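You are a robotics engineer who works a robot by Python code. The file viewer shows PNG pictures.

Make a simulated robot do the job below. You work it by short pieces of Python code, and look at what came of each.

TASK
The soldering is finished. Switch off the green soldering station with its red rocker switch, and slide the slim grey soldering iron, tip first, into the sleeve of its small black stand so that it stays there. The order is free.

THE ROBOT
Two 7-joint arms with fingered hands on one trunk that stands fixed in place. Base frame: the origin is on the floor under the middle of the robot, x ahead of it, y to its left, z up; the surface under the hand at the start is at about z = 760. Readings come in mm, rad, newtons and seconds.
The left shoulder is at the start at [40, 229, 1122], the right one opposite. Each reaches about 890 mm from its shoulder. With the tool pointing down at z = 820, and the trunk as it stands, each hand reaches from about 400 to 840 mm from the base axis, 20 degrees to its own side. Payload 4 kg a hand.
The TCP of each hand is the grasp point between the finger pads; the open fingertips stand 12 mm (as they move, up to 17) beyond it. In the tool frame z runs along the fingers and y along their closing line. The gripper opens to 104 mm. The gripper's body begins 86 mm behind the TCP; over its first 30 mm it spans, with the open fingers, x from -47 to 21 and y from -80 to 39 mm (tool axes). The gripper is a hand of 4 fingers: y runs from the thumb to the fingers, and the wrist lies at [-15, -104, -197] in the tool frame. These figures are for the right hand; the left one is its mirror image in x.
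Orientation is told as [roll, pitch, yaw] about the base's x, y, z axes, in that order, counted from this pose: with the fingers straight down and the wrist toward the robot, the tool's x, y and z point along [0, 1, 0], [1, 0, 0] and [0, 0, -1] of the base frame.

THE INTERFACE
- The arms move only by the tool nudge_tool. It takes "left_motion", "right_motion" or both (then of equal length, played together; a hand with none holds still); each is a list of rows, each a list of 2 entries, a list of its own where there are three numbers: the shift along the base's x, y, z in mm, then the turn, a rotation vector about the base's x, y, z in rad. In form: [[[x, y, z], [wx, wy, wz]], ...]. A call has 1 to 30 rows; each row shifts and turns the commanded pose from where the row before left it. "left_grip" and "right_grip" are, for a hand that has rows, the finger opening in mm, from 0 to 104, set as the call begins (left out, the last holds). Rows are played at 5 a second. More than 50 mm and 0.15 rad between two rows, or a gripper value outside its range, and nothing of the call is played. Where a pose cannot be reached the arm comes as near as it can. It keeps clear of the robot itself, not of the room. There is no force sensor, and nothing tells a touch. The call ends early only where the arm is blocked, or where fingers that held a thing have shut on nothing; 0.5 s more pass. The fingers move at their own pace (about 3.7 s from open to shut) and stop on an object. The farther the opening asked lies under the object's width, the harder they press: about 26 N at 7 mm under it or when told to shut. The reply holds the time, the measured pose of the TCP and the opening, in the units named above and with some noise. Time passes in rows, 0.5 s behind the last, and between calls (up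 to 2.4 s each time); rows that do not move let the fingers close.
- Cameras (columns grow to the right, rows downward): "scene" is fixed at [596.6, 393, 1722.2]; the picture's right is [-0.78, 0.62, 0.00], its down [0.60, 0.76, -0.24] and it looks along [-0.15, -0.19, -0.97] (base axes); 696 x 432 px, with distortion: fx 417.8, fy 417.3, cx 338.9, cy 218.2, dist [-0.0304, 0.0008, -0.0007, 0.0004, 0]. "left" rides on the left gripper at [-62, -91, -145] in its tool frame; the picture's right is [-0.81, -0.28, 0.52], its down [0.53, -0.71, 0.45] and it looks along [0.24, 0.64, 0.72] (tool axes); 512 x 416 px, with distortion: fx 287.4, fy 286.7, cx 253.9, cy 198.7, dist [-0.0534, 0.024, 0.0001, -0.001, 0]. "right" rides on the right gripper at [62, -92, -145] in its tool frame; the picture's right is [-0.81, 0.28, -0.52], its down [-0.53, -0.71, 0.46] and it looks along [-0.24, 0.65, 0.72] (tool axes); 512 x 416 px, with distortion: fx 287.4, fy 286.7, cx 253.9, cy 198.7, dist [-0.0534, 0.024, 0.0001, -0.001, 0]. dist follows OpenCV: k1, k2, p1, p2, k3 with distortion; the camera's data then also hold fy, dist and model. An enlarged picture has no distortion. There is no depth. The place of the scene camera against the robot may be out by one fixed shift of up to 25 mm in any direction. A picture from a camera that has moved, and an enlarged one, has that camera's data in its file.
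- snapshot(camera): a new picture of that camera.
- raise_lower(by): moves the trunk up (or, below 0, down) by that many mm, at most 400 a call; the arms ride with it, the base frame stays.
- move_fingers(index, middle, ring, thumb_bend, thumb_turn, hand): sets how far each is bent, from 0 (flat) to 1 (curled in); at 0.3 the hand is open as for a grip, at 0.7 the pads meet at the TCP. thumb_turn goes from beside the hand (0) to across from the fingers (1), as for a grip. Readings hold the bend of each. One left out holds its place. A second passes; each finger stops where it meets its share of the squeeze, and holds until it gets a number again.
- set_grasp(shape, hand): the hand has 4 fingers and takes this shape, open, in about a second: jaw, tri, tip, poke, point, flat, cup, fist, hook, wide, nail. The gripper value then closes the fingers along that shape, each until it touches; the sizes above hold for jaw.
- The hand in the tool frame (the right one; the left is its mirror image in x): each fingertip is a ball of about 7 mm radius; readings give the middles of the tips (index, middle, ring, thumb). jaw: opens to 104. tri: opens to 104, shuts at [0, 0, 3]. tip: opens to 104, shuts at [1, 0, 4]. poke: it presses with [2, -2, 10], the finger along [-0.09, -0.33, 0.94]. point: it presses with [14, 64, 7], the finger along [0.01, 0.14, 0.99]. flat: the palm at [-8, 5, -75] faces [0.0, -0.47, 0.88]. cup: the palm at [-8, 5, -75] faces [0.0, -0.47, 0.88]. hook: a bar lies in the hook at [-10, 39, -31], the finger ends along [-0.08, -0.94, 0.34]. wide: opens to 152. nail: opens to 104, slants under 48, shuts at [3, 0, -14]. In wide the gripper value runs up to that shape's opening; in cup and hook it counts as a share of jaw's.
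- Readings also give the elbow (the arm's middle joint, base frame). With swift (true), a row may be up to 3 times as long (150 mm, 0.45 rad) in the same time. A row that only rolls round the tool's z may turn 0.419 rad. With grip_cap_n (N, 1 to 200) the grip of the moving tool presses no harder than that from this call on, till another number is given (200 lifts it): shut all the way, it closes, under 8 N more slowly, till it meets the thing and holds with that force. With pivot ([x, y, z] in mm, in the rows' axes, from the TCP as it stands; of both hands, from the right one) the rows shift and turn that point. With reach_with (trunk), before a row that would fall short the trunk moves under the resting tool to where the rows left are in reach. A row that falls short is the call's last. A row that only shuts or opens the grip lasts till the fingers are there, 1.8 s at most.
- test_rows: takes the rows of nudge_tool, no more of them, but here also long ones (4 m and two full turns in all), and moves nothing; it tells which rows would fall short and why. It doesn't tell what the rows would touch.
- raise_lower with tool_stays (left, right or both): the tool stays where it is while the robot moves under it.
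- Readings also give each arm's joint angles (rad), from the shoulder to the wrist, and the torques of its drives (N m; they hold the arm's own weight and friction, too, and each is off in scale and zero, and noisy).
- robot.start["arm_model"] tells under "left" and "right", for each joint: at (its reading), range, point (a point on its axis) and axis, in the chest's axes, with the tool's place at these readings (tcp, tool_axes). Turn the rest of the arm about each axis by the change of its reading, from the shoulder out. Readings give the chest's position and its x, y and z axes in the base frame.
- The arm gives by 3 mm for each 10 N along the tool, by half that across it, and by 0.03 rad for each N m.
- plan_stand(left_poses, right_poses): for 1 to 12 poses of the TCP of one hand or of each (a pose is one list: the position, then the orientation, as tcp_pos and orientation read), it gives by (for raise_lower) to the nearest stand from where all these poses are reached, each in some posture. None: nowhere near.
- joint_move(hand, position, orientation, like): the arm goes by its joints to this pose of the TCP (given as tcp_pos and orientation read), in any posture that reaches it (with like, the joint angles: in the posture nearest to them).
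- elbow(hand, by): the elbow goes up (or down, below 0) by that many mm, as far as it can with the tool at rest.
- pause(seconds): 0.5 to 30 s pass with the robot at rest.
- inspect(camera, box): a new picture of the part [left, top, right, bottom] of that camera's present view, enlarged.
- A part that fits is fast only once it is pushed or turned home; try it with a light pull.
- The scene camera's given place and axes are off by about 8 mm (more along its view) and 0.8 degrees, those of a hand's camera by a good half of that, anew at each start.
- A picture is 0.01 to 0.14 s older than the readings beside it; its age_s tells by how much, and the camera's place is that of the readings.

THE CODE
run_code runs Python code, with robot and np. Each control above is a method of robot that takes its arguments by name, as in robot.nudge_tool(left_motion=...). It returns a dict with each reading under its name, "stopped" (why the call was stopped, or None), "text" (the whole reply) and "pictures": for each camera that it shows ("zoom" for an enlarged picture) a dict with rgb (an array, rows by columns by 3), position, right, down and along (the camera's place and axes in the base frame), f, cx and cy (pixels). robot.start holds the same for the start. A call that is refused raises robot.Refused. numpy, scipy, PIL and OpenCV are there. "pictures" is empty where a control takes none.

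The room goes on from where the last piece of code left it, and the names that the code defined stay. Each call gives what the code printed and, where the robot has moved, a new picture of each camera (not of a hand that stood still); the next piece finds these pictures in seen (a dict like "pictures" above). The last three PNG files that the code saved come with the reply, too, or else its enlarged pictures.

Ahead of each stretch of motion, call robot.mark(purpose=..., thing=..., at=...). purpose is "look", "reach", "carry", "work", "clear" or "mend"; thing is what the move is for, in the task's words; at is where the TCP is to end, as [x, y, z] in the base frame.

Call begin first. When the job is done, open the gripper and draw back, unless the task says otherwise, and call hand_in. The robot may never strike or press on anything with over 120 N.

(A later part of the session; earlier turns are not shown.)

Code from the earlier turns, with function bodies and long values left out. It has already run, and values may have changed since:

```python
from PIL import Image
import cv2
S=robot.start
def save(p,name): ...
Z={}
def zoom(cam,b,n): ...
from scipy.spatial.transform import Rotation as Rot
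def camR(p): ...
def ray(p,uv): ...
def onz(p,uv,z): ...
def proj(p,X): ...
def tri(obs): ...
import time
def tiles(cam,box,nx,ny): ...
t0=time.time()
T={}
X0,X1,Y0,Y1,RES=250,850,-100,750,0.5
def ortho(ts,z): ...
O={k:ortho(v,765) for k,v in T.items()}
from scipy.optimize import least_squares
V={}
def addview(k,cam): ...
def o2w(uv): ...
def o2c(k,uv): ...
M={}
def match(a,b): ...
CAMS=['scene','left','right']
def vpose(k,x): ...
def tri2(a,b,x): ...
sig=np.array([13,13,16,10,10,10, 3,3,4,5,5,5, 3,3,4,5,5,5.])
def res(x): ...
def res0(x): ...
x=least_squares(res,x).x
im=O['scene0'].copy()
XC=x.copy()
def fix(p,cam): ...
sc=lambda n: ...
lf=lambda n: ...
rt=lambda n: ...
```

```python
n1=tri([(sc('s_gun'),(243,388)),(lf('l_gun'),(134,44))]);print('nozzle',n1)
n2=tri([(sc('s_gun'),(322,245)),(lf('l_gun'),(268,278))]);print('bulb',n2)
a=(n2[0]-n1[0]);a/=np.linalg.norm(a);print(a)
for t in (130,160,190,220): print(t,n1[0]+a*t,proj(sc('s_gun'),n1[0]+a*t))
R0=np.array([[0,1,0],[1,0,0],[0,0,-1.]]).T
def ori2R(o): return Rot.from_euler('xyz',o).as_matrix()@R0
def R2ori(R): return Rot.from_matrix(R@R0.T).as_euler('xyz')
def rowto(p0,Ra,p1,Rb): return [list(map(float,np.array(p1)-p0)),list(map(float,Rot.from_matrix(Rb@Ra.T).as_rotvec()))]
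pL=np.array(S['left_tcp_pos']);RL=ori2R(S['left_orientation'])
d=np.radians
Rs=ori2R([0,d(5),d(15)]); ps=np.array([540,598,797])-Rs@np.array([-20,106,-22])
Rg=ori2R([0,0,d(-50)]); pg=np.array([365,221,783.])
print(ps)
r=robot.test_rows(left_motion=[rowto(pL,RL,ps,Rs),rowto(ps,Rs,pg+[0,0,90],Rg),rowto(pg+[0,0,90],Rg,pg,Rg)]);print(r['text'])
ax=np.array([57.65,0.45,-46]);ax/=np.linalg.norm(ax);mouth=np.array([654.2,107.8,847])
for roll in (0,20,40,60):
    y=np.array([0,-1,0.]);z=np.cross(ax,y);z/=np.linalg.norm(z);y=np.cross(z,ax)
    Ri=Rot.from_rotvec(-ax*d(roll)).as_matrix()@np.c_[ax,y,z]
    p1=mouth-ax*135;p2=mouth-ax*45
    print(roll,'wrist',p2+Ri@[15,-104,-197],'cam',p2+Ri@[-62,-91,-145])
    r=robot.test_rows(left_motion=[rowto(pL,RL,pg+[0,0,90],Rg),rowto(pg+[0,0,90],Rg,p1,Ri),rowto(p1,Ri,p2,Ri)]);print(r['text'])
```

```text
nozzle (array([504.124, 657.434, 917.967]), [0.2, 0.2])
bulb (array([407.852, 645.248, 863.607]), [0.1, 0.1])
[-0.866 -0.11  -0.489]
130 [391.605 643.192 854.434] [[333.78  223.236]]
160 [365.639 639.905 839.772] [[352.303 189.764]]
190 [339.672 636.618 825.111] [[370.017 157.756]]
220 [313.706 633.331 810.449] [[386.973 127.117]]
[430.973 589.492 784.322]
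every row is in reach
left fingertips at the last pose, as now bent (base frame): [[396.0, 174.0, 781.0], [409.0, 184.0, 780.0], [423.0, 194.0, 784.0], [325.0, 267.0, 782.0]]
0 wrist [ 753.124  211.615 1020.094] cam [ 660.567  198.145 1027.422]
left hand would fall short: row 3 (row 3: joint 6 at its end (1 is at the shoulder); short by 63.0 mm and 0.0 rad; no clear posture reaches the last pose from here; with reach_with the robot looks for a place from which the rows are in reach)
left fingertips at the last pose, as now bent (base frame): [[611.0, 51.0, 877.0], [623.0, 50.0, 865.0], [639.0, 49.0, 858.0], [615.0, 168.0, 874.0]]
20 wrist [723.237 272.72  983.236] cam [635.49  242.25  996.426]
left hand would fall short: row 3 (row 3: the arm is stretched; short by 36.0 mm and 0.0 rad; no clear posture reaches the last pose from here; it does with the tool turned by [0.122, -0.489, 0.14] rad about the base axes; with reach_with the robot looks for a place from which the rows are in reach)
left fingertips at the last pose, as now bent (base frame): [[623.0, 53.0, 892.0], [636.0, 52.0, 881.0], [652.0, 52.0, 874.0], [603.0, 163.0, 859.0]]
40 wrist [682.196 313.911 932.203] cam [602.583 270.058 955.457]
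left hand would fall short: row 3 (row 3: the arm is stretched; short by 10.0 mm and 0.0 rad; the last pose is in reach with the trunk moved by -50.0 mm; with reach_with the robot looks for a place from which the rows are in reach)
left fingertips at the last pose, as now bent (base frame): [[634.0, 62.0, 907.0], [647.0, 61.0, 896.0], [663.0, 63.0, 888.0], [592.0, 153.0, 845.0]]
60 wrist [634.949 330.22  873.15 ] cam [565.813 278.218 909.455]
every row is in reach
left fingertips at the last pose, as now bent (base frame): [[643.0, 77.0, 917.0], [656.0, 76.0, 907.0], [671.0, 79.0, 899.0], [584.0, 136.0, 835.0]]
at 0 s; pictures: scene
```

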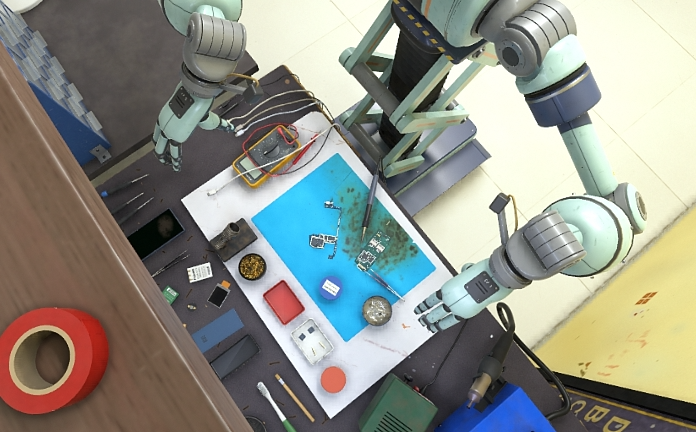

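```python
robot.mark(purpose='reach',thing='red rocker switch of the green soldering station',at=[405,545,825])
r=robot.move_fingers(index=0.0,middle=1.0,ring=1.0,hand='left')
print(r['text'])
```

```text
clock: 2.0
left_tcp_pos: [413.7, 469.0, 995.2]
left_orientation: [0.003, 0.003, 0.006]
left_gripper_width: 122.9
left_shape: fingers
left_bend: [0.16, 0.84, 0.82, 0.3, 0.97]
left_fingertips: [[-9.8, 77.5, -7.3], [10.2, -14.8, -26.2], [23.8, -17.1, -23.4], [0.0, -60.6, 2.1]]
left_joint angles: [-0.024, 1.127, 0.628, 2.155, 1.225, -1.676, 0.297]
left_joint torques: [6.37, 12.95, 7.07, 3.51, -0.13, 0.53, -0.03]
left_elbow: [61.4, 550.1, 987.9]
right_tcp_pos: [602.9, 5.2, 1032.6]
right_orientation: [-0.002, 0.0, -0.002]
right_gripper_width: 104.0
right_shape: jaw
right_bend: [0.3, 0.3, 0.3, 0.3, 0.97]
right_fingertips: [[6.0, 58.0, 2.5], [-11.0, 58.9, 4.4], [-27.6, 59.1, -0.3], [0.4, -58.7, 2.3]]
right_joint angles: [1.616, 0.276, -1.3, 1.588, -2.159, 1.649, -1.936]
right_joint torques: [25.65, -0.05, 5.74, 0.64, -0.33, -0.37, 0.19]
right_elbow: [378.3, -296.2, 1145.5]
trunk travel left (down, up): [-328.0, 179.0]
chest position: [14.0, -0.1, 1122.1]
chest axes: [[0.9999, -0.0002, -0.0134], [0.0002, 1.0, 0.0], [0.0134, 0.0, 0.9999]]
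at 2 s; pictures: scene, left
```

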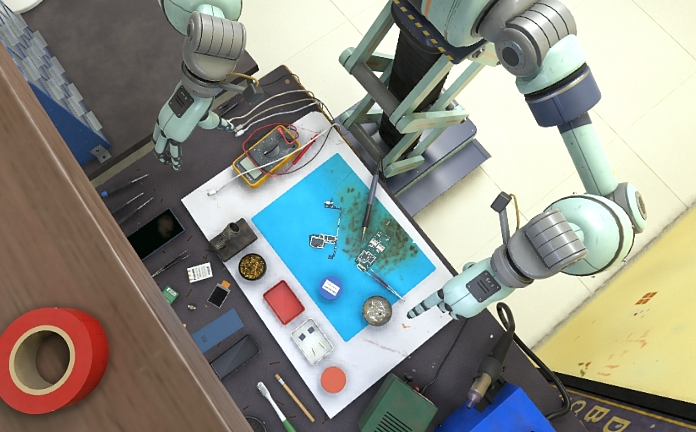

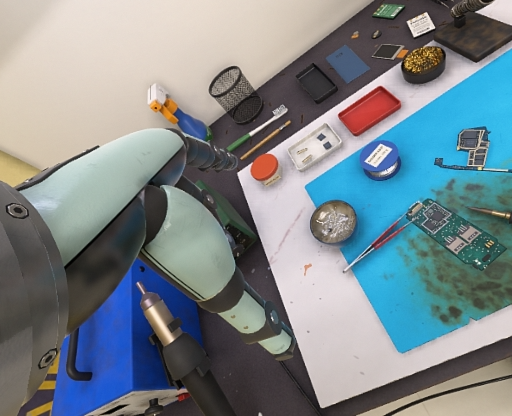

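```python
r=robot.snapshot(camera='left');print(r['text'],r.keys())
def path(p0,Ra,p1,Rb,n,ease=True):
    rv=Rot.from_matrix(Rb@Ra.T).as_rotvec(); out=[]
    for i in range(1,n+1):
        s=i/n
        if ease: s=0.5*s+0.5*(0.5-0.5*np.cos(np.pi*s))
        out.append((np.array(p0)+(np.array(p1)-p0)*s,Rot.from_rotvec(rv*s).as_matrix()@Ra))
    return out
gun=[(n1[0]+a*t,rad) for t,rad in [(0,5),(20,14),(50,15),(65,22),(90,22),(110,27),(140,18),(190,16),(220,10)]]
hand=np.array([[xx,yy,zz] for xx in(-24,47) for zz,ys in[(-12,(-20,41)),(-60,(-40,45)),(-90,(-80,39)),(-129,(-100,0))] for yy in np.linspace(*ys,8)])
for rpy in [(0,10,18),(20,10,25),(15,8,28),(20,8,22)]:
    R=ori2R(d(rpy));p=np.array([548,601,797])-R@np.array([-14,98,-28])
    H=p+hand@R.T
    print(rpy,p,min(np.linalg.norm(H-g,axis=1).min()-rad for g,rad in gun),'thumb',p+R@[0,-60,3],'wrist',p+R@[15,-104,-197],'cam',p+R@[-62,-91,-145])
    print(robot.test_rows(left_motion=[rowto(pL,RL,p,R)])['text'])
```

```text
taken dict_keys(['stopped', 'text', 'taken', 'pictures'])
(0, 10, 18) [447.262 582.989 786.443] -1.3070682988123714 thumb [390.57  564.568 793.907] wrist [377.754 576.176 998.509] cam [405.136 504.111 945.042]
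every row is in reach
left fingertips at the last pose, as now bent (base frame): [[522.0, 599.0, 780.0], [433.0, 591.0, 815.0], [426.0, 603.0, 814.0], [389.0, 566.0, 795.0]]
(20, 10, 25) [447.537 579.236 792.821] 25.860141910501973 thumb [393.107 554.987 800.464] wrist [407.172 501.622 998.24 ] cam [430.003 452.056 921.926]
every row is in reach
left fingertips at the last pose, as now bent (base frame): [[520.0, 602.0, 783.0], [437.0, 577.0, 823.0], [429.0, 588.0, 827.0], [391.0, 556.0, 802.0]]
(15, 8, 28) [449.684 572.248 787.444] 25.821978845049678 thumb [396.502 544.85  792.925] wrist [399.746 504.358 994.198] cam [431.091 452.031 922.915]
every row is in reach
left fingertips at the last pose, as now bent (base frame): [[522.0, 600.0, 781.0], [437.0, 571.0, 817.0], [428.0, 582.0, 819.0], [395.0, 546.0, 794.0]]
(20, 8, 22) [446.727 584.601 789.325] 20.171250269747965 thumb [390.89  563.147 794.884] wrist [395.748 506.537 992.198] cam [418.423 456.841 915.921]
every row is in reach
left fingertips at the last pose, as now bent (base frame): [[521.0, 604.0, 782.0], [435.0, 582.0, 819.0], [428.0, 594.0, 823.0], [389.0, 564.0, 796.0]]
at 2 s; pictures: scene
```

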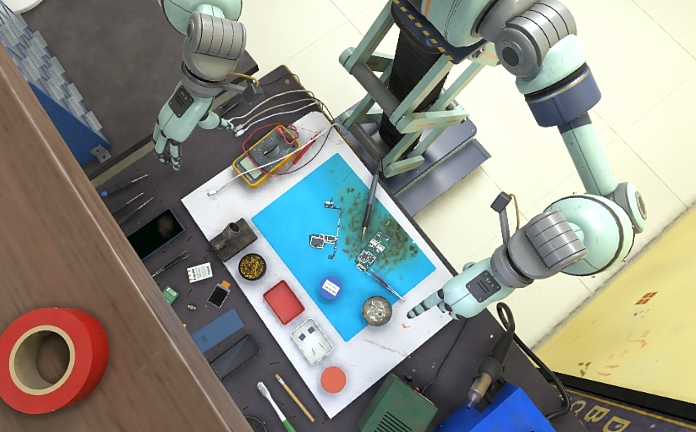

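```python
cmd=dict(p=np.array([414.0,469.0,995.0]),R=ori2R([0.002,0.002,0.005]))
LOG=[]
def mkrows(poses):
    rows=[];p,R=cmd['p'],cmd['R']
    for q,Q in poses: rows.append(rowto(p,R,q,Q));p,R=np.array(q),Q
    return rows
def show(r):
    print('stopped',r['stopped'])
    for k in ['clock','left_tcp_pos','left_orientation','left_gripper_width','left_bend','left_fingertips','left_joint angles','left_joint torques','left_elbow','chest position','right_tcp_pos']: print(k,r.get(k))
def go(poses,**kw):
    global last
    r=robot.nudge_tool(left_motion=mkrows(poses),**kw)
    cmd['p'],cmd['R']=np.array(poses[-1][0]),poses[-1][1]
    last=r;LOG.append(r);show(r);print('cmd',cmd['p'],R2ori(cmd['R']))
    ex=[l for l in r['text'].split('\n') if not l.startswith(('left_','right_','clock','chest','trunk'))]
    print(ex)
    return r
Rs=ori2R(d([18,8,26]));p=np.array([408,558,815.])
poses=path(cmd['p'],cmd['R'],p,Rs,9)
robot.mark(purpose='reach',thing='red rocker switch of the green soldering station',at=p.tolist())
r=go(poses)
```

```text
stopped None
clock 4.3
left_tcp_pos [407.0, 557.6, 813.2]
left_orientation [0.321, 0.138, 0.451]
left_gripper_width 145.9
left_bend [0.0, 1.0, 0.98, 0.3, 0.97]
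left_fingertips [[-11.5, 98.6, -26.9], [9.6, -7.5, -56.9], [23.6, -12.3, -59.9], [0.0, -60.6, 2.1]]
left_joint angles [-0.195, 1.08, 0.26, 1.998, 0.6, -1.546, 0.536]
left_joint torques [5.78, 12.01, 8.93, 5.91, -0.51, 0.28, -0.05]
left_elbow [38.9, 538.8, 966.0]
chest position [14.2, -0.1, 1122.1]
right_tcp_pos [603.1, 5.2, 1032.5]
cmd [408. 558. 815.] [0.314 0.14  0.454]
["left joints allow a turn about the tool's z of: [3.491, -0.873]"]
at 4 s; pictures: scene, left
```

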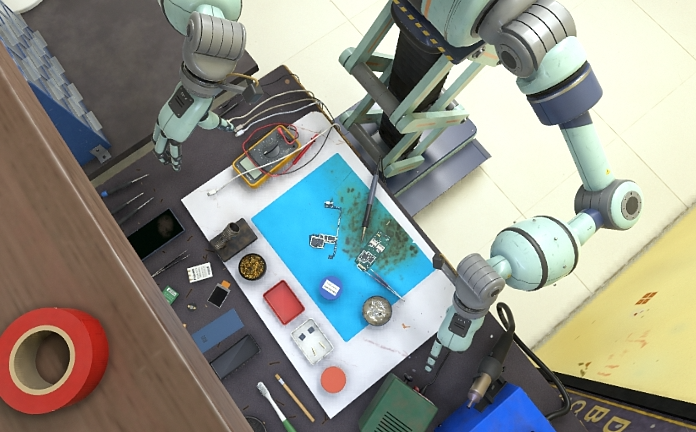

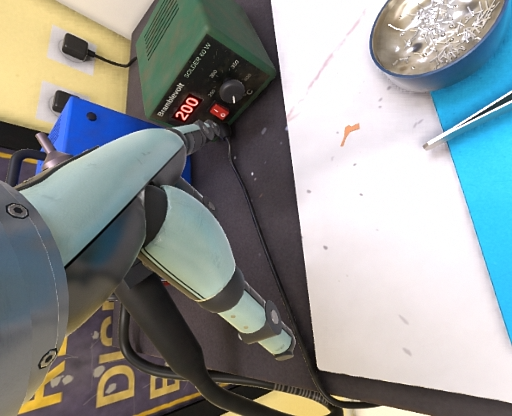

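```python
zoom('left',[172,74,258,150],'l_sw')
zoom('scene',[395,350,450,400],'s_sw')
def meas(r): return np.array(r['left_tcp_pos']),ori2R(r['left_orientation'])
pm,Rm=meas(last);ft=pm+Rm@np.array(last['left_fingertips'][0]);print(ft,proj(lf('l_sw'),ft),proj(sc('s_sw'),ft))
print(Rm.T@(Z['l_sw']['position']-pm))
```

```text
[506.064 584.021 821.326] [[226.637 306.197]] [[406.355 157.011]]
[ -60.696  -90.82  -144.032]
at 4 s; pictures: l_sw.png, s_sw.png
```

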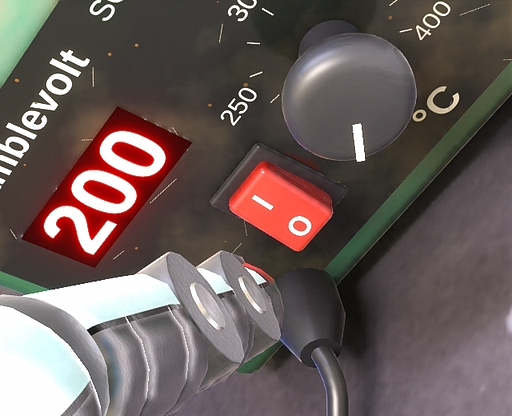

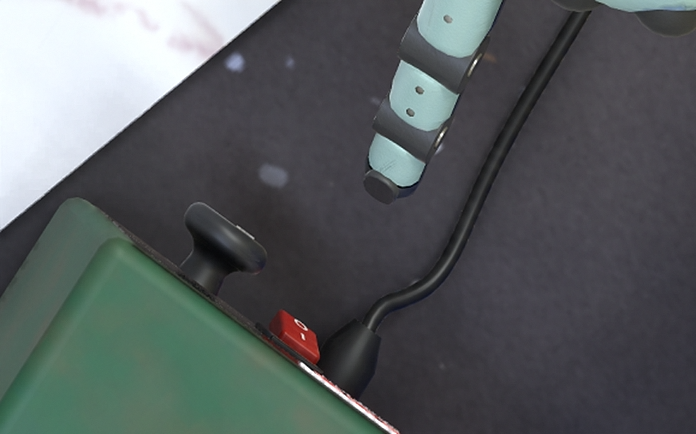

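```python
T['left1']=tiles('left',[240,0,512,416],2,3); addview('left1','left')
print(match('scene0','left1'),match('left0','left1'))
def vpose(k,x):
    i=CAMS.index(V[k]['cam']); dd=x[6*i:6*i+6].copy()
    j=list(V).index(k)
    if len(x)>18+6*j: dd=dd+x[18+6*j:24+6*j]
    return V[k]['pos']+V[k]['R']@dd[:3], V[k]['R']@Rot.from_rotvec(dd[3:]/1000).as_matrix()
def fv(p,k,x=None):
    o,R=vpose(k,XC if x is None else x);q=dict(p);q['position']=o;q['right'],q['down'],q['along']=R.T;return q
KNOWN=[('scene0',Z['s_sw'],(396,168),ft.copy())]
def solve():
    global XC
    n=18+6*len(V); x0=np.zeros(n);x0[:len(XC)]=XC
    sg=np.r_[sig,np.tile([.6,.6,.6,2,2,2],len(V))]
    def f(x,rob):
        r=[x/sg]
        for a_,b_ in M:
            g=tri2(a_,b_,x)[1]/rob; r.append(np.sign(g)*np.sqrt(np.log1p(g*g)))
        for k,p,uv,X in KNOWN:
            o,dd=ray(fv(p,k,x),uv); r.append(np.cross(X-o,dd)/1.2)
        for (a_,b_,c_,i,j) in TRIP:
            g=((tri2(a_,b_,x)[0][i]-tri2(a_,c_,x)[0][j])/(2*rob)).ravel(); r.append(np.sign(g)*np.sqrt(np.log1p(g*g)))
        return np.concatenate(r)
    TRIP=[]
    ks=list(M)
    for i,(a_,b_) in enumerate(ks):
        for (a2,c_) in ks[i+1:]:
            if a2==a_:
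                D=np.linalg.norm(M[(a_,b_)][2][:,None]-M[(a_,c_)][2][None],axis=2);ii,jj=np.where(D<0.01)
                if len(ii):TRIP.append((a_,b_,c_,ii,jj))
    for rob in (2,0.4): x0=least_squares(f,x0,args=(rob,),max_nfev=40).x
    XC=x0;print(XC.reshape(-1,6))
    for a_,b_ in M:
        g=tri2(a_,b_,XC)[1];print(a_,b_,round(np.median(abs(g)),2),(abs(g)<.6).sum(),len(g))
solve()
s0=lambda n:fv(Z[n],'scene0')
l1=fv(Z['l_sw'],'left1')
Om=tri([(s0('sw'),(377,253)),(l1,(300,226))]);Im=tri([(s0('sw'),(381,273)),(l1,(262,202))]);print('O',Om,'I',Im)
print('cornerR',tri([(s0('sw'),(344,229)),(l1,(333,211))]),'cornerL',tri([(s0('sw'),(401,268)),(l1,(300,252))]))
print('knob mark',tri([(s0('sw'),(285,99)),(l1,(359,142))]))
print(proj(l1,ft),proj(s0('s_sw'),ft))
Xs,g=tri2('scene0','left0',XC);m=(abs(g)<.3)&(Xs[:,0]<400)&(Xs[:,1]<420);print('mat z',np.median(Xs[m,2]))
```

```text
32 46
[[ -0.081   0.983   4.002   0.012   1.573 -20.518]
 [  4.052  -0.244  -8.791  -2.163   0.449   1.367]
 [ -2.308  -0.049  -1.498  -1.122   5.107   4.488]
 [ -0.      0.002   0.006   0.      0.063  -0.82 ]
 [  0.096   0.176   0.203  -0.459  -0.169  -0.658]
 [ -0.092  -0.002  -0.034  -0.179   0.817   0.718]
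 [  0.067  -0.185  -0.401   0.114   0.241   0.878]]
scene0 left0 0.07 539 567
scene0 right0 0.08 266 305
left0 right0 0.08 139 149
scene0 left1 0.11 24 32
left0 left1 0.13 42 46
O (array([544.788, 605.718, 786.923]), [0.1, 0.1]) I (array([546.556, 606.294, 795.044]), [0.1, 0.1])
cornerR (array([546.515, 600.755, 783.467]), [0.3, 0.3]) cornerL (array([543.127, 610.266, 783.316]), [0.1, 0.1])
knob mark (array([542.518, 578.933, 796.672]), [0.1, 0.1])
[[224.355 301.76 ]] [[393.786 164.849]]
mat z 768.7033732261366
at 4 s; pictures: 077_zoom.png, 078_zoom.png, 079_zoom.png
```

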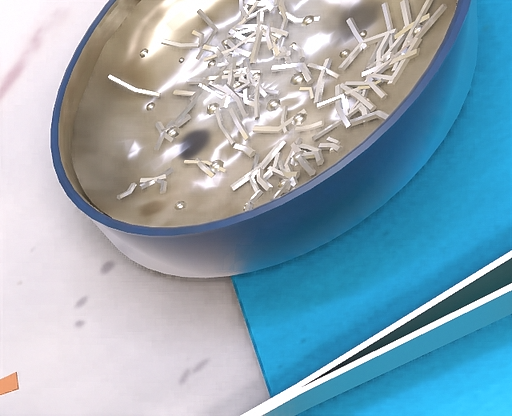

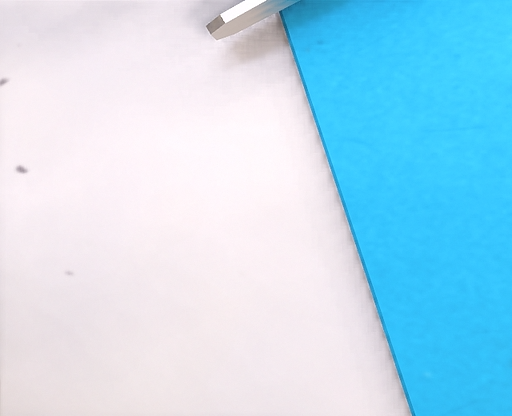

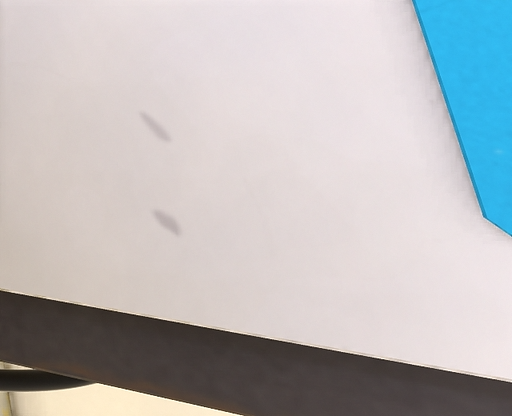

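```python
dn=np.array([np.cos(d(18.5)),np.sin(d(18.5)),0]);tipT=np.array([-11.5,98.6,-26.9])
Rs=ori2R(d([19,10,26]))
Oc=np.array([544.8,605.5,787.3])
pp=lambda gap:Oc-dn*(7+gap)-Rs@tipT
H=pp(-4)+hand@Rs.T
print(pp(6),min(np.linalg.norm(H-g,axis=1).min()-rad for g,rad in gun),'thumb',pp(0)+Rs@[0,-60.6,2])
poses=path(cmd['p'],cmd['R'],pp(12),Rs,4,ease=False)+[(pp(7),Rs)]
robot.mark(purpose='reach',thing='red rocker switch of the green soldering station',at=pp(7).tolist())
r=go(poses)
zoom('left',[172,74,258,150],'l_sw2');zoom('scene',[395,360,445,400],'s_sw2')
pm,Rm=meas(last);ft=pm+Rm@np.array(last['left_fingertips'][0]);print(ft,proj(lf('l_sw2'),[ft,Om[0]]),proj(s0('s_sw2'),[ft,Om[0]]))
```

```text
[433.206 574.802 783.061] 24.08304025550121 thumb [384.676 550.985 791.722]
stopped None
clock 5.8
left_tcp_pos [432.1, 576.0, 781.1]
left_orientation [0.334, 0.175, 0.453]
left_gripper_width 145.8
left_bend [0.0, 1.0, 1.0, 0.3, 0.97]
left_fingertips [[-11.5, 98.6, -26.9], [9.6, -7.5, -56.9], [24.3, -10.0, -63.1], [0.0, -60.6, 2.1]]
left_joint angles [-0.035, 1.07, 0.079, 1.829, 0.578, -1.48, 0.49]
left_joint torques [7.62, 13.31, 8.85, 6.2, -0.41, 0.29, -0.07]
left_elbow [62.8, 531.1, 958.8]
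chest position [14.1, -0.1, 1122.1]
right_tcp_pos [603.0, 5.2, 1032.5]
cmd [432.258 574.484 783.061] [0.332 0.175 0.454]
["left joints allow a turn about the tool's z of: [2.443, -2.967]"]
[531.404 602.446 785.246] [[223.705 302.863]
 [196.515 230.085]] [[355.57  238.133]
 [315.978 297.385]]
at 6 s; pictures: scene, left, l_sw2.png, s_sw2.png
```

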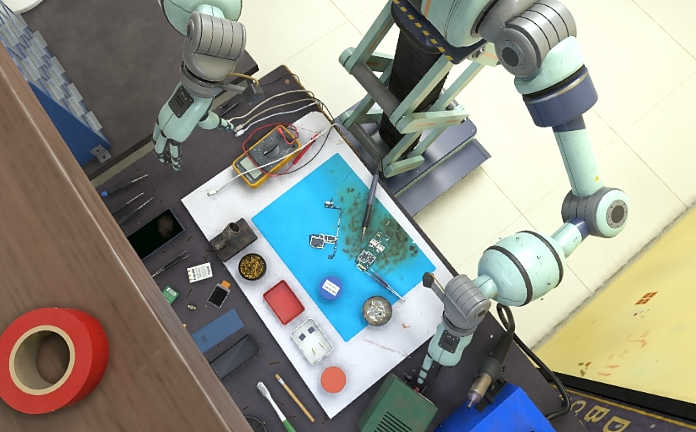

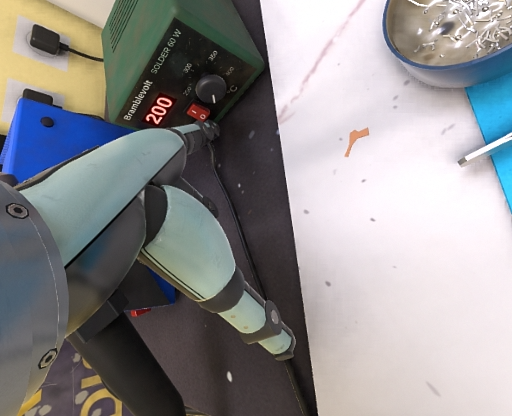

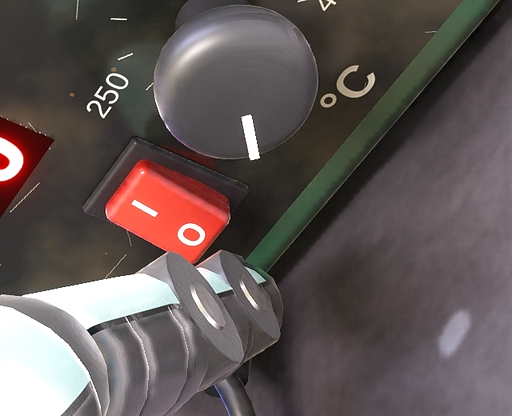

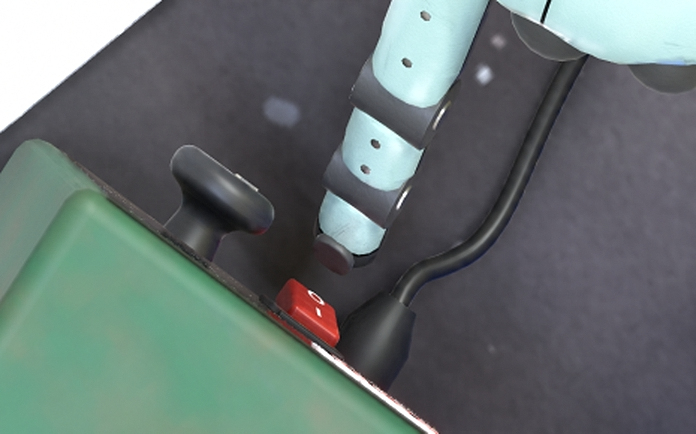

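```python
cor=np.array([0,-0.8,1.5])
robot.mark(purpose='work',thing='red rocker switch of the green soldering station',at=(pp(-3.5)+cor).tolist())
r=go([(pp(g)+cor,Rs) for g in (3,0,-2,-3.5)])
zoom('left',[130,60,258,164],'l_sw3');zoom('scene',[395,360,445,400],'s_sw3')
pm,Rm=meas(last);ft=pm+Rm@np.array(last['left_fingertips'][0]);print(ft)
```

```text
stopped None
clock 6.9
left_tcp_pos [440.9, 576.5, 782.8]
left_orientation [0.334, 0.175, 0.453]
left_gripper_width 146.2
left_bend [0.0, 1.0, 1.0, 0.3, 0.97]
left_fingertips [[-12.1, 99.0, -27.9], [9.6, -7.5, -56.9], [24.3, -10.0, -63.1], [0.0, -60.6, 2.1]]
left_joint angles [0.019, 1.063, 0.042, 1.798, 0.576, -1.484, 0.476]
left_joint torques [9.9, 13.25, 9.27, 5.75, -0.84, 0.76, 0.01]
left_elbow [72.3, 529.7, 957.2]
chest position [13.8, -0.1, 1122.1]
right_tcp_pos [602.7, 5.1, 1032.7]
cmd [442.215 577.016 784.561] [0.332 0.175 0.454]
["left joints allow a turn about the tool's z of: [2.269, -1.047]"]
[541.067 602.371 787.613]
at 7 s; pictures: scene, left, l_sw3.png, s_sw3.png
```

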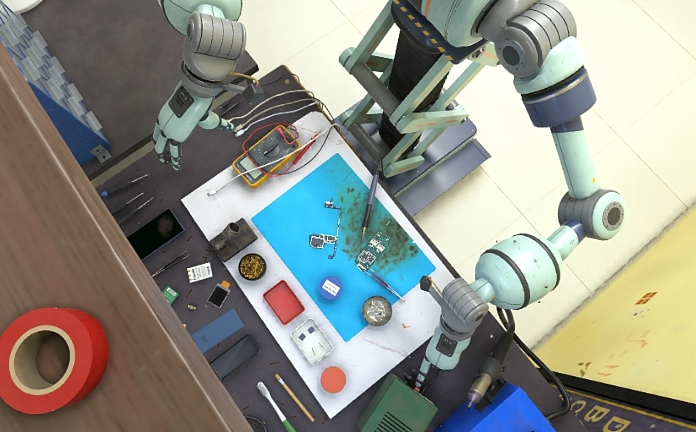

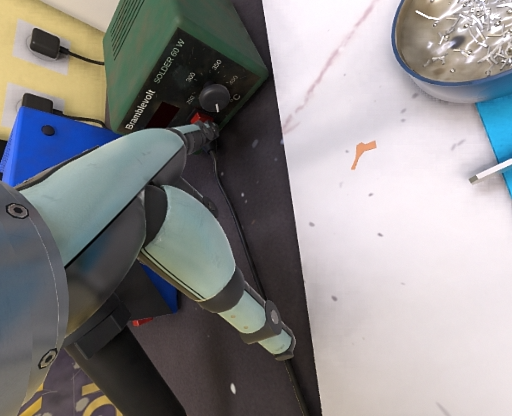

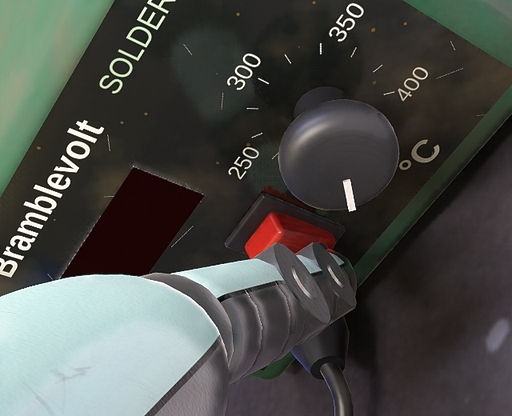

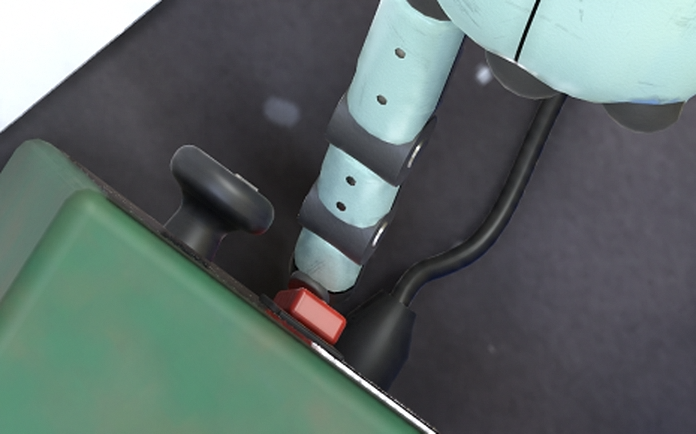

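```python
p0=cmd['p'].copy()
poses=[(p0-dn*6,Rs),(p0-dn*18+[0,0,5],Rs),(p0-dn*32+[0,-6,24],Rs),(p0-dn*42+[0,-20,55],Rs)]
robot.mark(purpose='clear',thing='red rocker switch of the green soldering station',at=poses[-1][0].tolist())
r=go(poses)
zoom('left',[150,60,290,174],'l_sw4')
I={n:onz(s0('iron'),uv,777) for n,uv in dict(tip=(309,405),collar=(326,333),g0=(347,235),g1=(374,108),end=(387,55)).items()}
u=I['tip']-I['g1'];u/=np.linalg.norm(u);yaw=np.arctan2(u[1],u[0])-np.pi/2
Rg=ori2R([0,0,yaw]);pg=I['tip']-u*127;print(I,np.degrees(yaw),pg)
tgt=np.array([pg[0],pg[1],835.])
N=14
poses=path(cmd['p'],cmd['R'],tgt,Rg,N)
poses=[(q+[0,0,45*np.sin(np.pi*(i+1)/N)],Q) for i,(q,Q) in enumerate(poses)]
t=robot.test_rows(left_motion=mkrows(poses+[(np.array([pg[0],pg[1],783.]),Rg)]));print(t['text'])
if t['text'].startswith('every row'):
    robot.mark(purpose='reach',thing='slim grey soldering iron',at=tgt.tolist())
    r=go(poses,left_grip=40)
```

```text
stopped None
clock 8.2
left_tcp_pos [400.5, 541.7, 840.4]
left_orientation [0.332, 0.169, 0.451]
left_gripper_width 143.4
left_bend [0.0, 1.0, 1.0, 0.3, 0.97]
left_fingertips [[-12.1, 96.6, -25.6], [9.6, -7.5, -56.9], [24.3, -10.0, -63.1], [0.0, -60.6, 2.1]]
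left_joint angles [-0.152, 1.11, 0.262, 2.061, 0.651, -1.663, 0.555]
left_joint torques [6.86, 13.06, 8.62, 5.09, -0.44, 0.12, 0.03]
left_elbow [47.3, 543.2, 976.4]
chest position [14.0, -0.2, 1122.1]
right_tcp_pos [602.8, 5.7, 1032.6]
cmd [402.385 543.689 839.561] [0.332 0.175 0.454]
["left joints allow a turn about the tool's z of: [3.491, -0.698]"]
{'tip': array([446.744, 290.463, 777.   ]), 'collar': array([415.483, 265.287, 777.   ]), 'g0': array([372.854, 229.516, 777.   ]), 'g1': array([315.956, 181.62 , 777.   ]), 'end': array([290.841, 161.704, 777.   ])} -50.232669116654975 [349.126 209.224 777.   ]
every row is in reach
left fingertips at the last pose, as now bent (base frame): [[400.0, 129.0, 808.0], [351.0, 222.0, 840.0], [361.0, 234.0, 846.0], [310.0, 256.0, 781.0]]
stopped None
clock 12.1
left_tcp_pos [349.7, 210.9, 833.8]
left_orientation [-0.004, -0.001, -0.876]
left_gripper_width 38.8
left_bend [0.55, 0.55, 0.55, 0.56, 1.0]
left_fingertips [[-6.4, 27.9, 4.1], [11.1, 26.6, 3.9], [27.3, 26.6, -0.5], [0.3, -27.4, 2.7]]
left_joint angles [-0.002, 0.948, -0.119, 2.505, 1.089, -1.34, -0.014]
left_joint torques [5.57, 7.66, 6.57, 5.8, 0.1, 0.63, -0.06]
left_elbow [70.7, 503.9, 917.6]
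chest position [14.0, -0.0, 1122.1]
right_tcp_pos [603.0, 7.5, 1030.8]
cmd [349.126 209.224 835.   ] [ 0.     0.    -0.877]
["left joints allow a turn about the tool's z of: [3.84, 0.0]"]
at 12 s; pictures: scene, left, l_sw4.png
```

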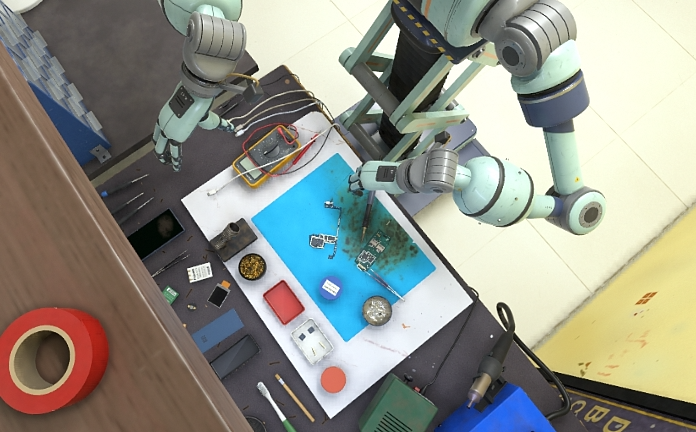

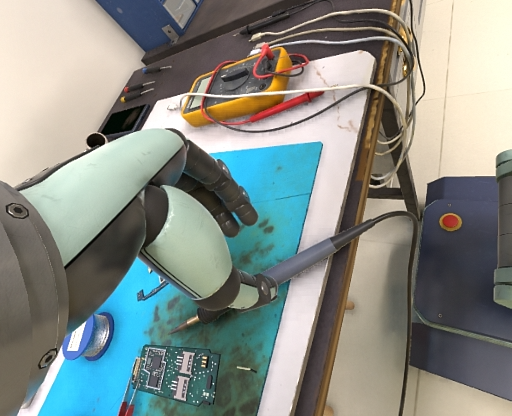

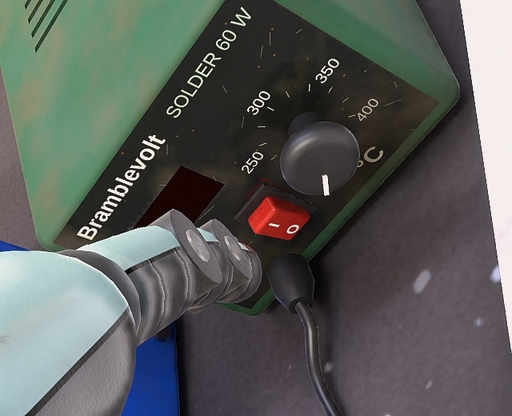

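```python
T['left2']=tiles('left',[60,0,420,416],3,4); addview('left2','left')
print(match('scene0','left2'),match('left0','left2'),match('right0','left2'))
zoom('left',[190,150,310,310],'l_f')
zoom('left',[240,195,400,325],'l_h')
zoom('left',[150,280,236,350],'l_t')
solve()
pm,Rm=meas(last);F=pm+np.array(last['left_fingertips'])@Rm.T
print(proj(fv(Z['l_f'],'left2'),F))
Xs,g=tri2('scene0','left2',XC);m=(abs(g)<.3)&(Xs[:,0]<420)&(Xs[:,0]>355)&(Xs[:,1]<290)&(Xs[:,1]>90);print('mat z',np.median(Xs[m,2]),m.sum())
```

```text
187 114 64
[[ -1.348   0.428   4.188  -0.299   3.249 -20.41 ]
 [  4.237  -0.027  -8.916  -2.761  -0.185   2.95 ]
 [ -2.289   0.514  -1.08   -1.988   4.269   5.147]
 [ -0.003   0.001   0.006  -0.012   0.13   -0.817]
 [  0.203   0.034   0.183  -0.613   0.509  -1.089]
 [ -0.092   0.021  -0.024  -0.318   0.683   0.824]
 [  0.085  -0.128  -0.331  -0.029   0.282   0.845]
 [ -0.119   0.092  -0.053   0.201  -0.821   0.714]]
scene0 left0 0.07 539 567
scene0 right0 0.08 265 305
left0 right0 0.08 140 149
scene0 left1 0.11 24 32
left0 left1 0.13 42 46
scene0 left2 0.06 167 187
left0 left2 0.09 102 114
right0 left2 0.06 62 64
[[246.759 163.974]
 [198.547 199.063]
 [145.269 222.117]
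 [282.69  352.518]]
mat z 768.5766633869378 16
at 12 s; pictures: l_f.png, l_h.png, l_t.png
```

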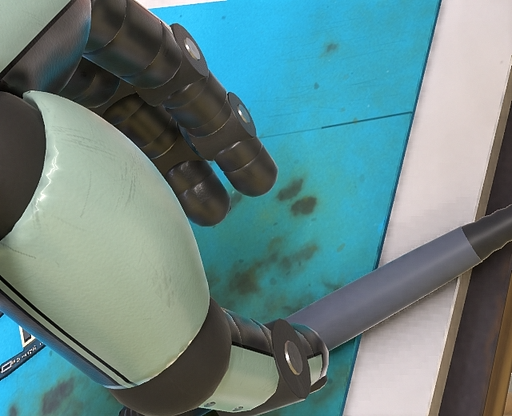

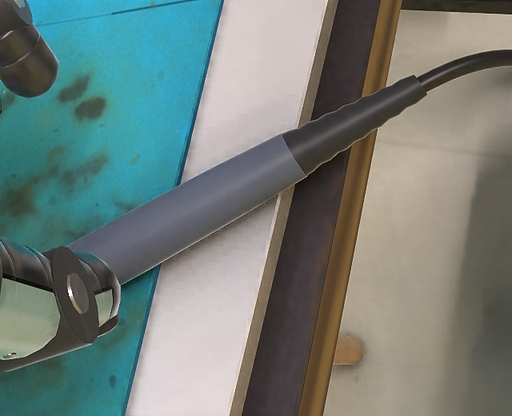

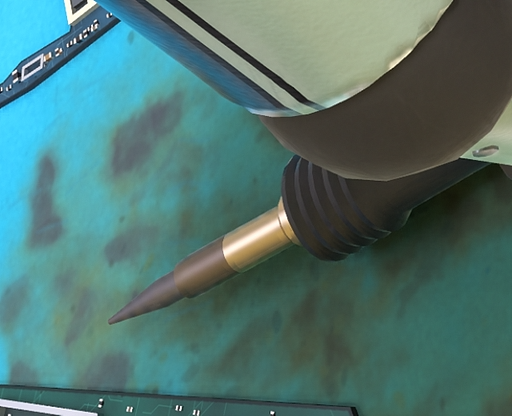

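```python
l2=lambda n:fv(Z[n],'left2'); r0=lambda n:fv(Z[n],'right0'); l0=lambda n:fv(Z[n],'left0')
tip=tri([(s0('iron'),(309,406)),(l2('l_t'),(109,323)),(l0('l_tip'),(219,200))]);g1=tri([(s0('iron'),(374,108)),(l2('l_h'),(294,155))]);en=tri([(s0('iron'),(387,55)),(l2('l_h'),(421,85))])
br=tri([(s0('iron'),(319,361)),(l2('l_t'),(233,254)),(l0('l_tip'),(370,230))])
print(tip,br,g1,en)
u=tip[0]-en[0];u/=np.linalg.norm(u);print(u,np.degrees(np.arctan2(u[1],u[0]))-90,tip[0]-127*u)
# handle radius
for uv in [(178,187),(196,239),(283,134),(305,175),(100,229),(125,282)]:
    o,dd=ray(l2('l_h'),uv);n=np.cross(dd,u);n/=np.linalg.norm(n)
    s=np.linalg.lstsq(np.c_[dd,u],tip[0]-o,rcond=None)[0][1];print(uv,round(s,1),round((tip[0]-o)@n,1))
zoom('scene',[214,215,254,255],'s_sl');zoom('right',[92,194,142,242],'r_sl');zoom('left',[70,115,130,165],'l_sl')
```

```text
(array([447.05 , 291.8  , 778.571]), [0.7, 0.2, 0.6]) (array([427.452, 275.477, 777.929]), [0.3, 0.2, 0.2]) (array([315.185, 182.134, 775.793]), [0.7, 0.7]) (array([289.341, 160.972, 774.247]), [0.2, 0.2])
[0.769 0.638 0.021] -50.32241240880397 [349.326 210.733 775.892]
(178, 187) 141.8 -6.9
(196, 239) 139.2 6.3
(283, 134) 171.4 -5.7
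(305, 175) 170.8 5.3
(100, 229) 118.2 -7.3
(125, 282) 117.4 7.3
at 12 s; pictures: s_sl.png, r_sl.png, l_sl.png
```

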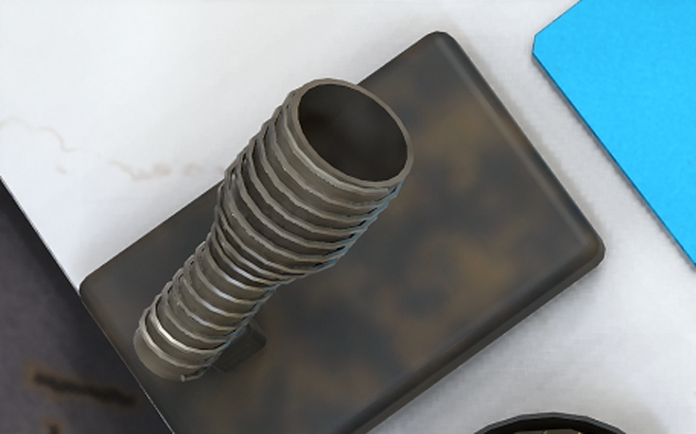

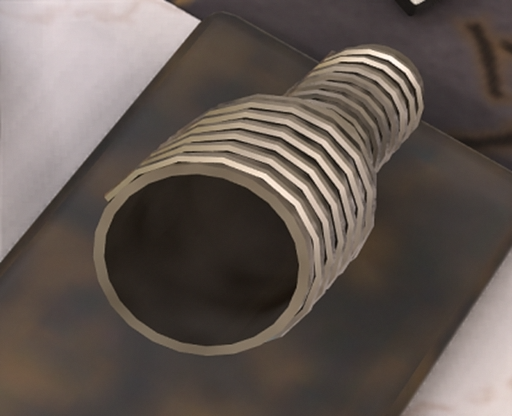

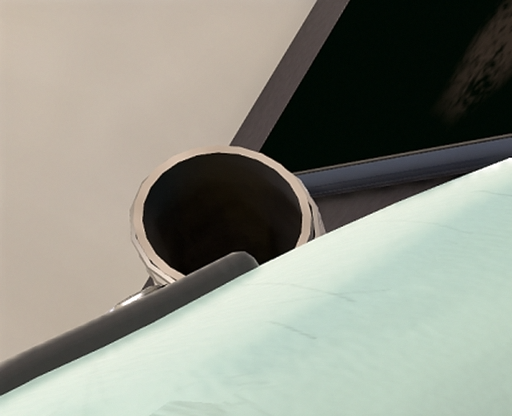

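```python
obs=[(s0('s_sl'),[(298,110),(304,92),(328,83),(360,90),(388,112),(406,150),(402,170),(378,181),(345,175),(317,153),(302,130)]),
(rt('r_sl'),[(105,255),(113,220),(141,190),(193,175),(245,187),(283,220),(299,265),(288,305),(255,335),(207,346),(160,333),(120,298)]),
(l2('l_sl'),[(142,215),(152,183),(180,161),(220,152),(262,162),(292,187),(302,220),(150,245),(170,267)])]
def axv(az,el): return np.array([np.cos(el)*np.cos(az),np.cos(el)*np.sin(az),-np.sin(el)])
def fr(q):
    c=q[:3];A=axv(q[3],q[4]);out=[]
    for p,uvs in obs:
        for uv in uvs:
            o,dd=ray(p,uv);X=o+dd*((c-o)@A)/(dd@A);out.append(np.linalg.norm(X-c)-q[5])
    return out
q=least_squares(fr,[652,107,846,0,.7,12]);print(q.x,np.degrees(q.x[3:5]),np.std(q.fun))
mouth=q.x[:3];ax=axv(*q.x[3:5])
e=tri([(s0('s_sl'),(172,347)),(rt('r_sl'),(372,92)),(l0('l_stand'),(218,74))]);print(e,(e[0]-mouth),np.linalg.norm(e[0]-mouth))
def circ(c,A,rad):
    b1=np.cross(A,[0,0,1.]);b1/=np.linalg.norm(b1);b2=np.cross(A,b1);t=np.linspace(0,2*np.pi,40)
    return c+rad*(np.outer(np.cos(t),b1)+np.outer(np.sin(t),b2))
def over(p,curves,name):
    im=np.array(p['rgb'],np.uint8).copy()
    for C in curves: cv2.polylines(im,[np.round(proj(p,C)).astype(np.int32)],False,(0,255,0),1)
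    Image.fromarray(im).save(name)
cs=[circ(mouth+ax*t,ax,rad) for t,rad in[(0,q.x[5]),(25,13.5),(45,8.5),(75,8)]]+[np.array([mouth,mouth+ax*75])]
over(s0('s_sl'),cs,'a.png');over(rt('r_sl'),cs,'b.png');over(l0('l_stand'),cs,'c.png')
```

```text
[651.236 106.074 845.914  -0.026   0.664  12.064] [-1.517 38.027] 0.14372371403532302
(array([709.765, 106.775, 799.188]), [1.1, 0.5, 1.4]) [ 58.528   0.701 -46.726] 74.89578672705552
at 12 s; pictures: a.png, b.png, c.png
```

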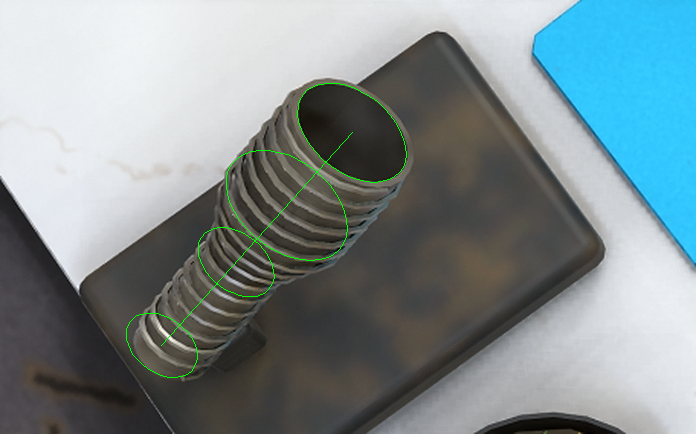

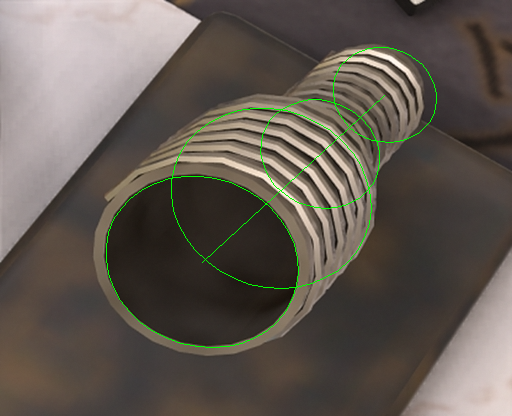

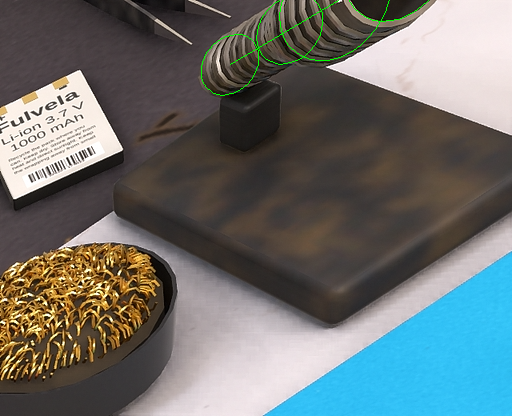

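```python
ax=axv(d(0.3),d(38.2))
def Rins(roll):
    y=np.array([0,-1,0.]);z=np.cross(ax,y);z/=np.linalg.norm(z);y=np.cross(z,ax)
    return Rot.from_rotvec(-ax*d(roll)).as_matrix()@np.c_[ax,y,z]
pg=np.array([349.3,210.7,782])
AM=S['arm_model']['left']
def fk(qs,chest=None):
    chest=chest or last
    Rr=np.eye(3);t=np.zeros(3);pts=[]
    for i in range(7):
        P_=Rr@np.array(AM['point'][i])+t;A_=Rr@np.array(AM['axis'][i]);pts.append(P_)
        Q=Rot.from_rotvec(A_/np.linalg.norm(A_)*(qs[i]-AM['at'][i])).as_matrix()
        t=Q@(t-P_)+P_;Rr=Q@Rr
    C=np.array(chest['chest axes']).T;c=np.array(chest['chest position'])
    return c+C@(Rr@np.array(AM['tcp'])+t),C@Rr@np.array(AM['tool_axes']).T,c+np.array(pts)@C.T
print(fk(last['left_joint angles']))
for roll in (45,50,55,60,70):
    Ri=Rins(roll)
    ps=[(pg,Rg),(pg+[5,0,40],Rg),(mouth-ax*150,Ri),(mouth-ax*50,Ri),(mouth-ax*50-Ri[:,2]*60,Ri)]
    print(roll,robot.test_rows(left_motion=mkrows(ps))['text'].split('\n')[0])
    w=Rm.T@(fk(last['left_joint angles'])[2][5]-pm)
    print('  wrist',mouth-ax*50+Ri@w)
```

```text
(array([336.194, 209.897, 838.559]), array([[ 0.77 ,  0.638,  0.009],
       [ 0.639, -0.77 , -0.003],
       [ 0.005,  0.008, -1.   ]]), array([[  38.807,  157.9  , 1122.449],
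       [  38.807,  228.9  , 1122.442],
       [  38.728,  312.817, 1062.141],
       [  68.582,  506.584,  918.457],
       [ 152.533,  449.428,  946.988],
       [ 279.384,  300.477, 1035.084],
       [ 300.875,  274.948,  991.417]]))
45 left hand would fall short: row 5 (row 5: the arm is stretched; short by 46.0 mm and 0.0 rad; the last pose is in reach with the trunk moved by -150.0 mm; with reach_with the robot looks for a place from which the rows are in reach)
  wrist [651.597 328.642 924.616]
50 left hand would fall short: row 5 (row 5: the arm is stretched; short by 28.0 mm and 0.0 rad; the last pose is in reach with the trunk moved by -50.0 mm; with reach_with the robot looks for a place from which the rows are in reach)
  wrist [639.429 333.204 909.184]
55 left hand would fall short: row 5 (row 5: the arm is stretched; short by 10.0 mm and 0.0 rad; the last pose is in reach with the trunk moved by -50.0 mm; with reach_with the robot looks for a place from which the rows are in reach)
  wrist [627.067 336.036 893.495]
60 every row is in reach
  wrist [614.606 337.117 877.666]
70 every row is in reach
  wrist [589.762 334.003 846.075]
at 12 s; pictures: scene
```

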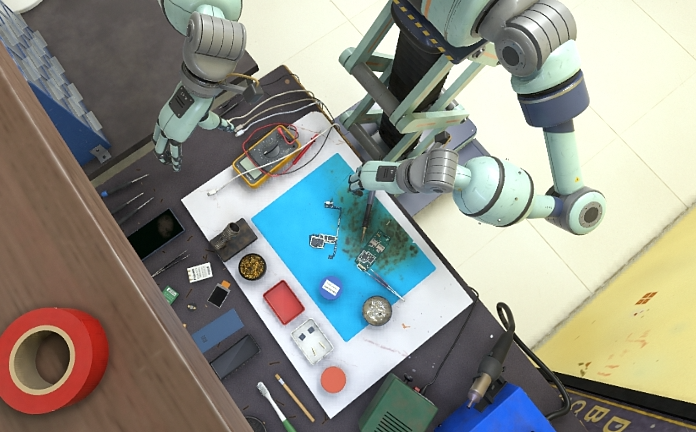

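```python
Rg=ori2R([0,0,d(-50.3)])
pg=np.array([349.0,209.8,781.8])
robot.mark(purpose='reach',thing='slim grey soldering iron',at=pg.tolist())
r=go([(pg+[0,0,h],Rg) for h in (38,21,9,3,0)],left_grip=30)
zoom('left',[180,170,330,310],'l_g0')
pm,Rm=meas(last);F=pm+np.array(last['left_fingertips'])@Rm.T;print(F)
print('iron in tool',(tip[0]-pm)@Rm,(tip[0]-127*u-pm)@Rm,(en[0]-pm)@Rm)
```

```text
stopped None
clock 13.6
left_tcp_pos [348.7, 211.3, 781.7]
left_orientation [-0.002, -0.002, -0.874]
left_gripper_width 28.7
left_bend [0.59, 0.59, 0.59, 0.59, 1.0]
left_fingertips [[-5.5, 21.2, 4.1], [10.9, 21.8, 3.7], [27.1, 21.3, -0.5], [0.2, -22.9, 3.2]]
left_joint angles [-0.122, 0.906, -0.159, 2.431, 0.976, -1.229, -0.113]
left_joint torques [4.04, 6.69, 4.95, 6.13, 0.16, 0.08, -0.06]
left_elbow [44.5, 496.4, 904.9]
chest position [13.8, -0.1, 1122.5]
right_tcp_pos [602.7, 7.4, 1030.9]
cmd [349.  209.8 781.8] [ 0.     0.    -0.878]
["left joints allow a turn about the tool's z of: [3.84, -0.349]"]
[[358.086 191.5   777.653]
 [371.049 201.566 778.022]
 [383.153 212.358 782.188]
 [334.156 228.981 778.454]]
iron in tool [127.093   1.375   2.877] [0.128 0.825 5.81 ] [-77.806   0.487   7.61 ]
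at 14 s; pictures: scene, left, l_g0.png
```

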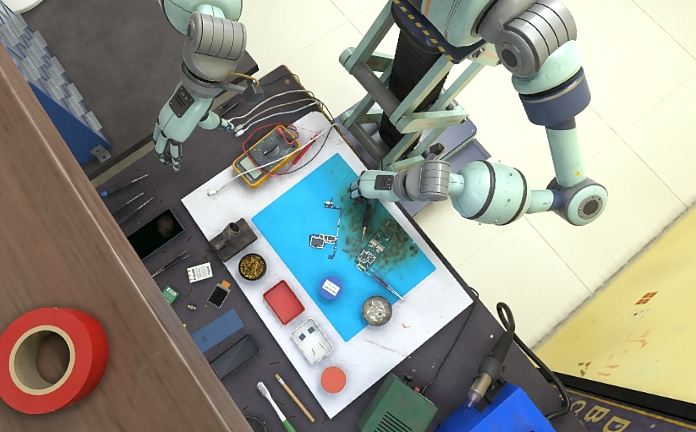

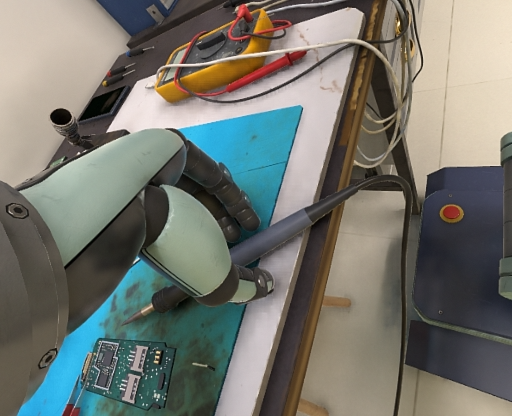

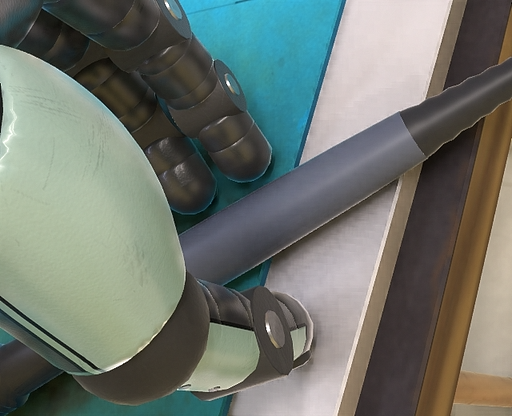

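```python
pg2=pg+[0.5,-0.6,-2.2]
robot.mark(purpose='reach',thing='slim grey soldering iron',at=pg2.tolist())
r=go([(pg2,Rg)]*6,left_grip=0,grip_cap_n=20)
zoom('left',[180,170,330,310],'l_g1')
pm,Rm=meas(last);F=pm+np.array(last['left_fingertips'])@Rm.T;print(F)
```

```text
stopped None
clock 15.3
left_tcp_pos [351.8, 208.9, 783.3]
left_orientation [-0.003, -0.014, -0.873]
left_gripper_width 8.2
left_bend [0.62, 0.66, 0.7, 0.65, 1.0]
left_fingertips [[-6.6, 12.8, 6.8], [10.9, 11.7, 4.2], [27.6, 6.3, 1.2], [0.0, -13.7, 3.1]]
left_joint angles [-0.117, 0.902, -0.159, 2.429, 0.977, -1.22, -0.115]
left_joint torques [1.19, 8.27, 3.52, 4.2, -0.37, -1.86, -0.24]
left_elbow [47.1, 493.2, 904.6]
chest position [14.0, -0.4, 1122.3]
right_tcp_pos [601.0, 6.3, 1031.2]
cmd [349.5 209.2 779.6] [ 0.     0.    -0.878]
["left joints allow a turn about the tool's z of: [3.84, -0.349]"]
[[355.012 194.766 776.7  ]
 [367.697 206.886 779.232]
 [377.005 221.791 782.106]
 [343.019 219.358 780.009]]
at 16 s; pictures: scene, left, l_g1.png
```

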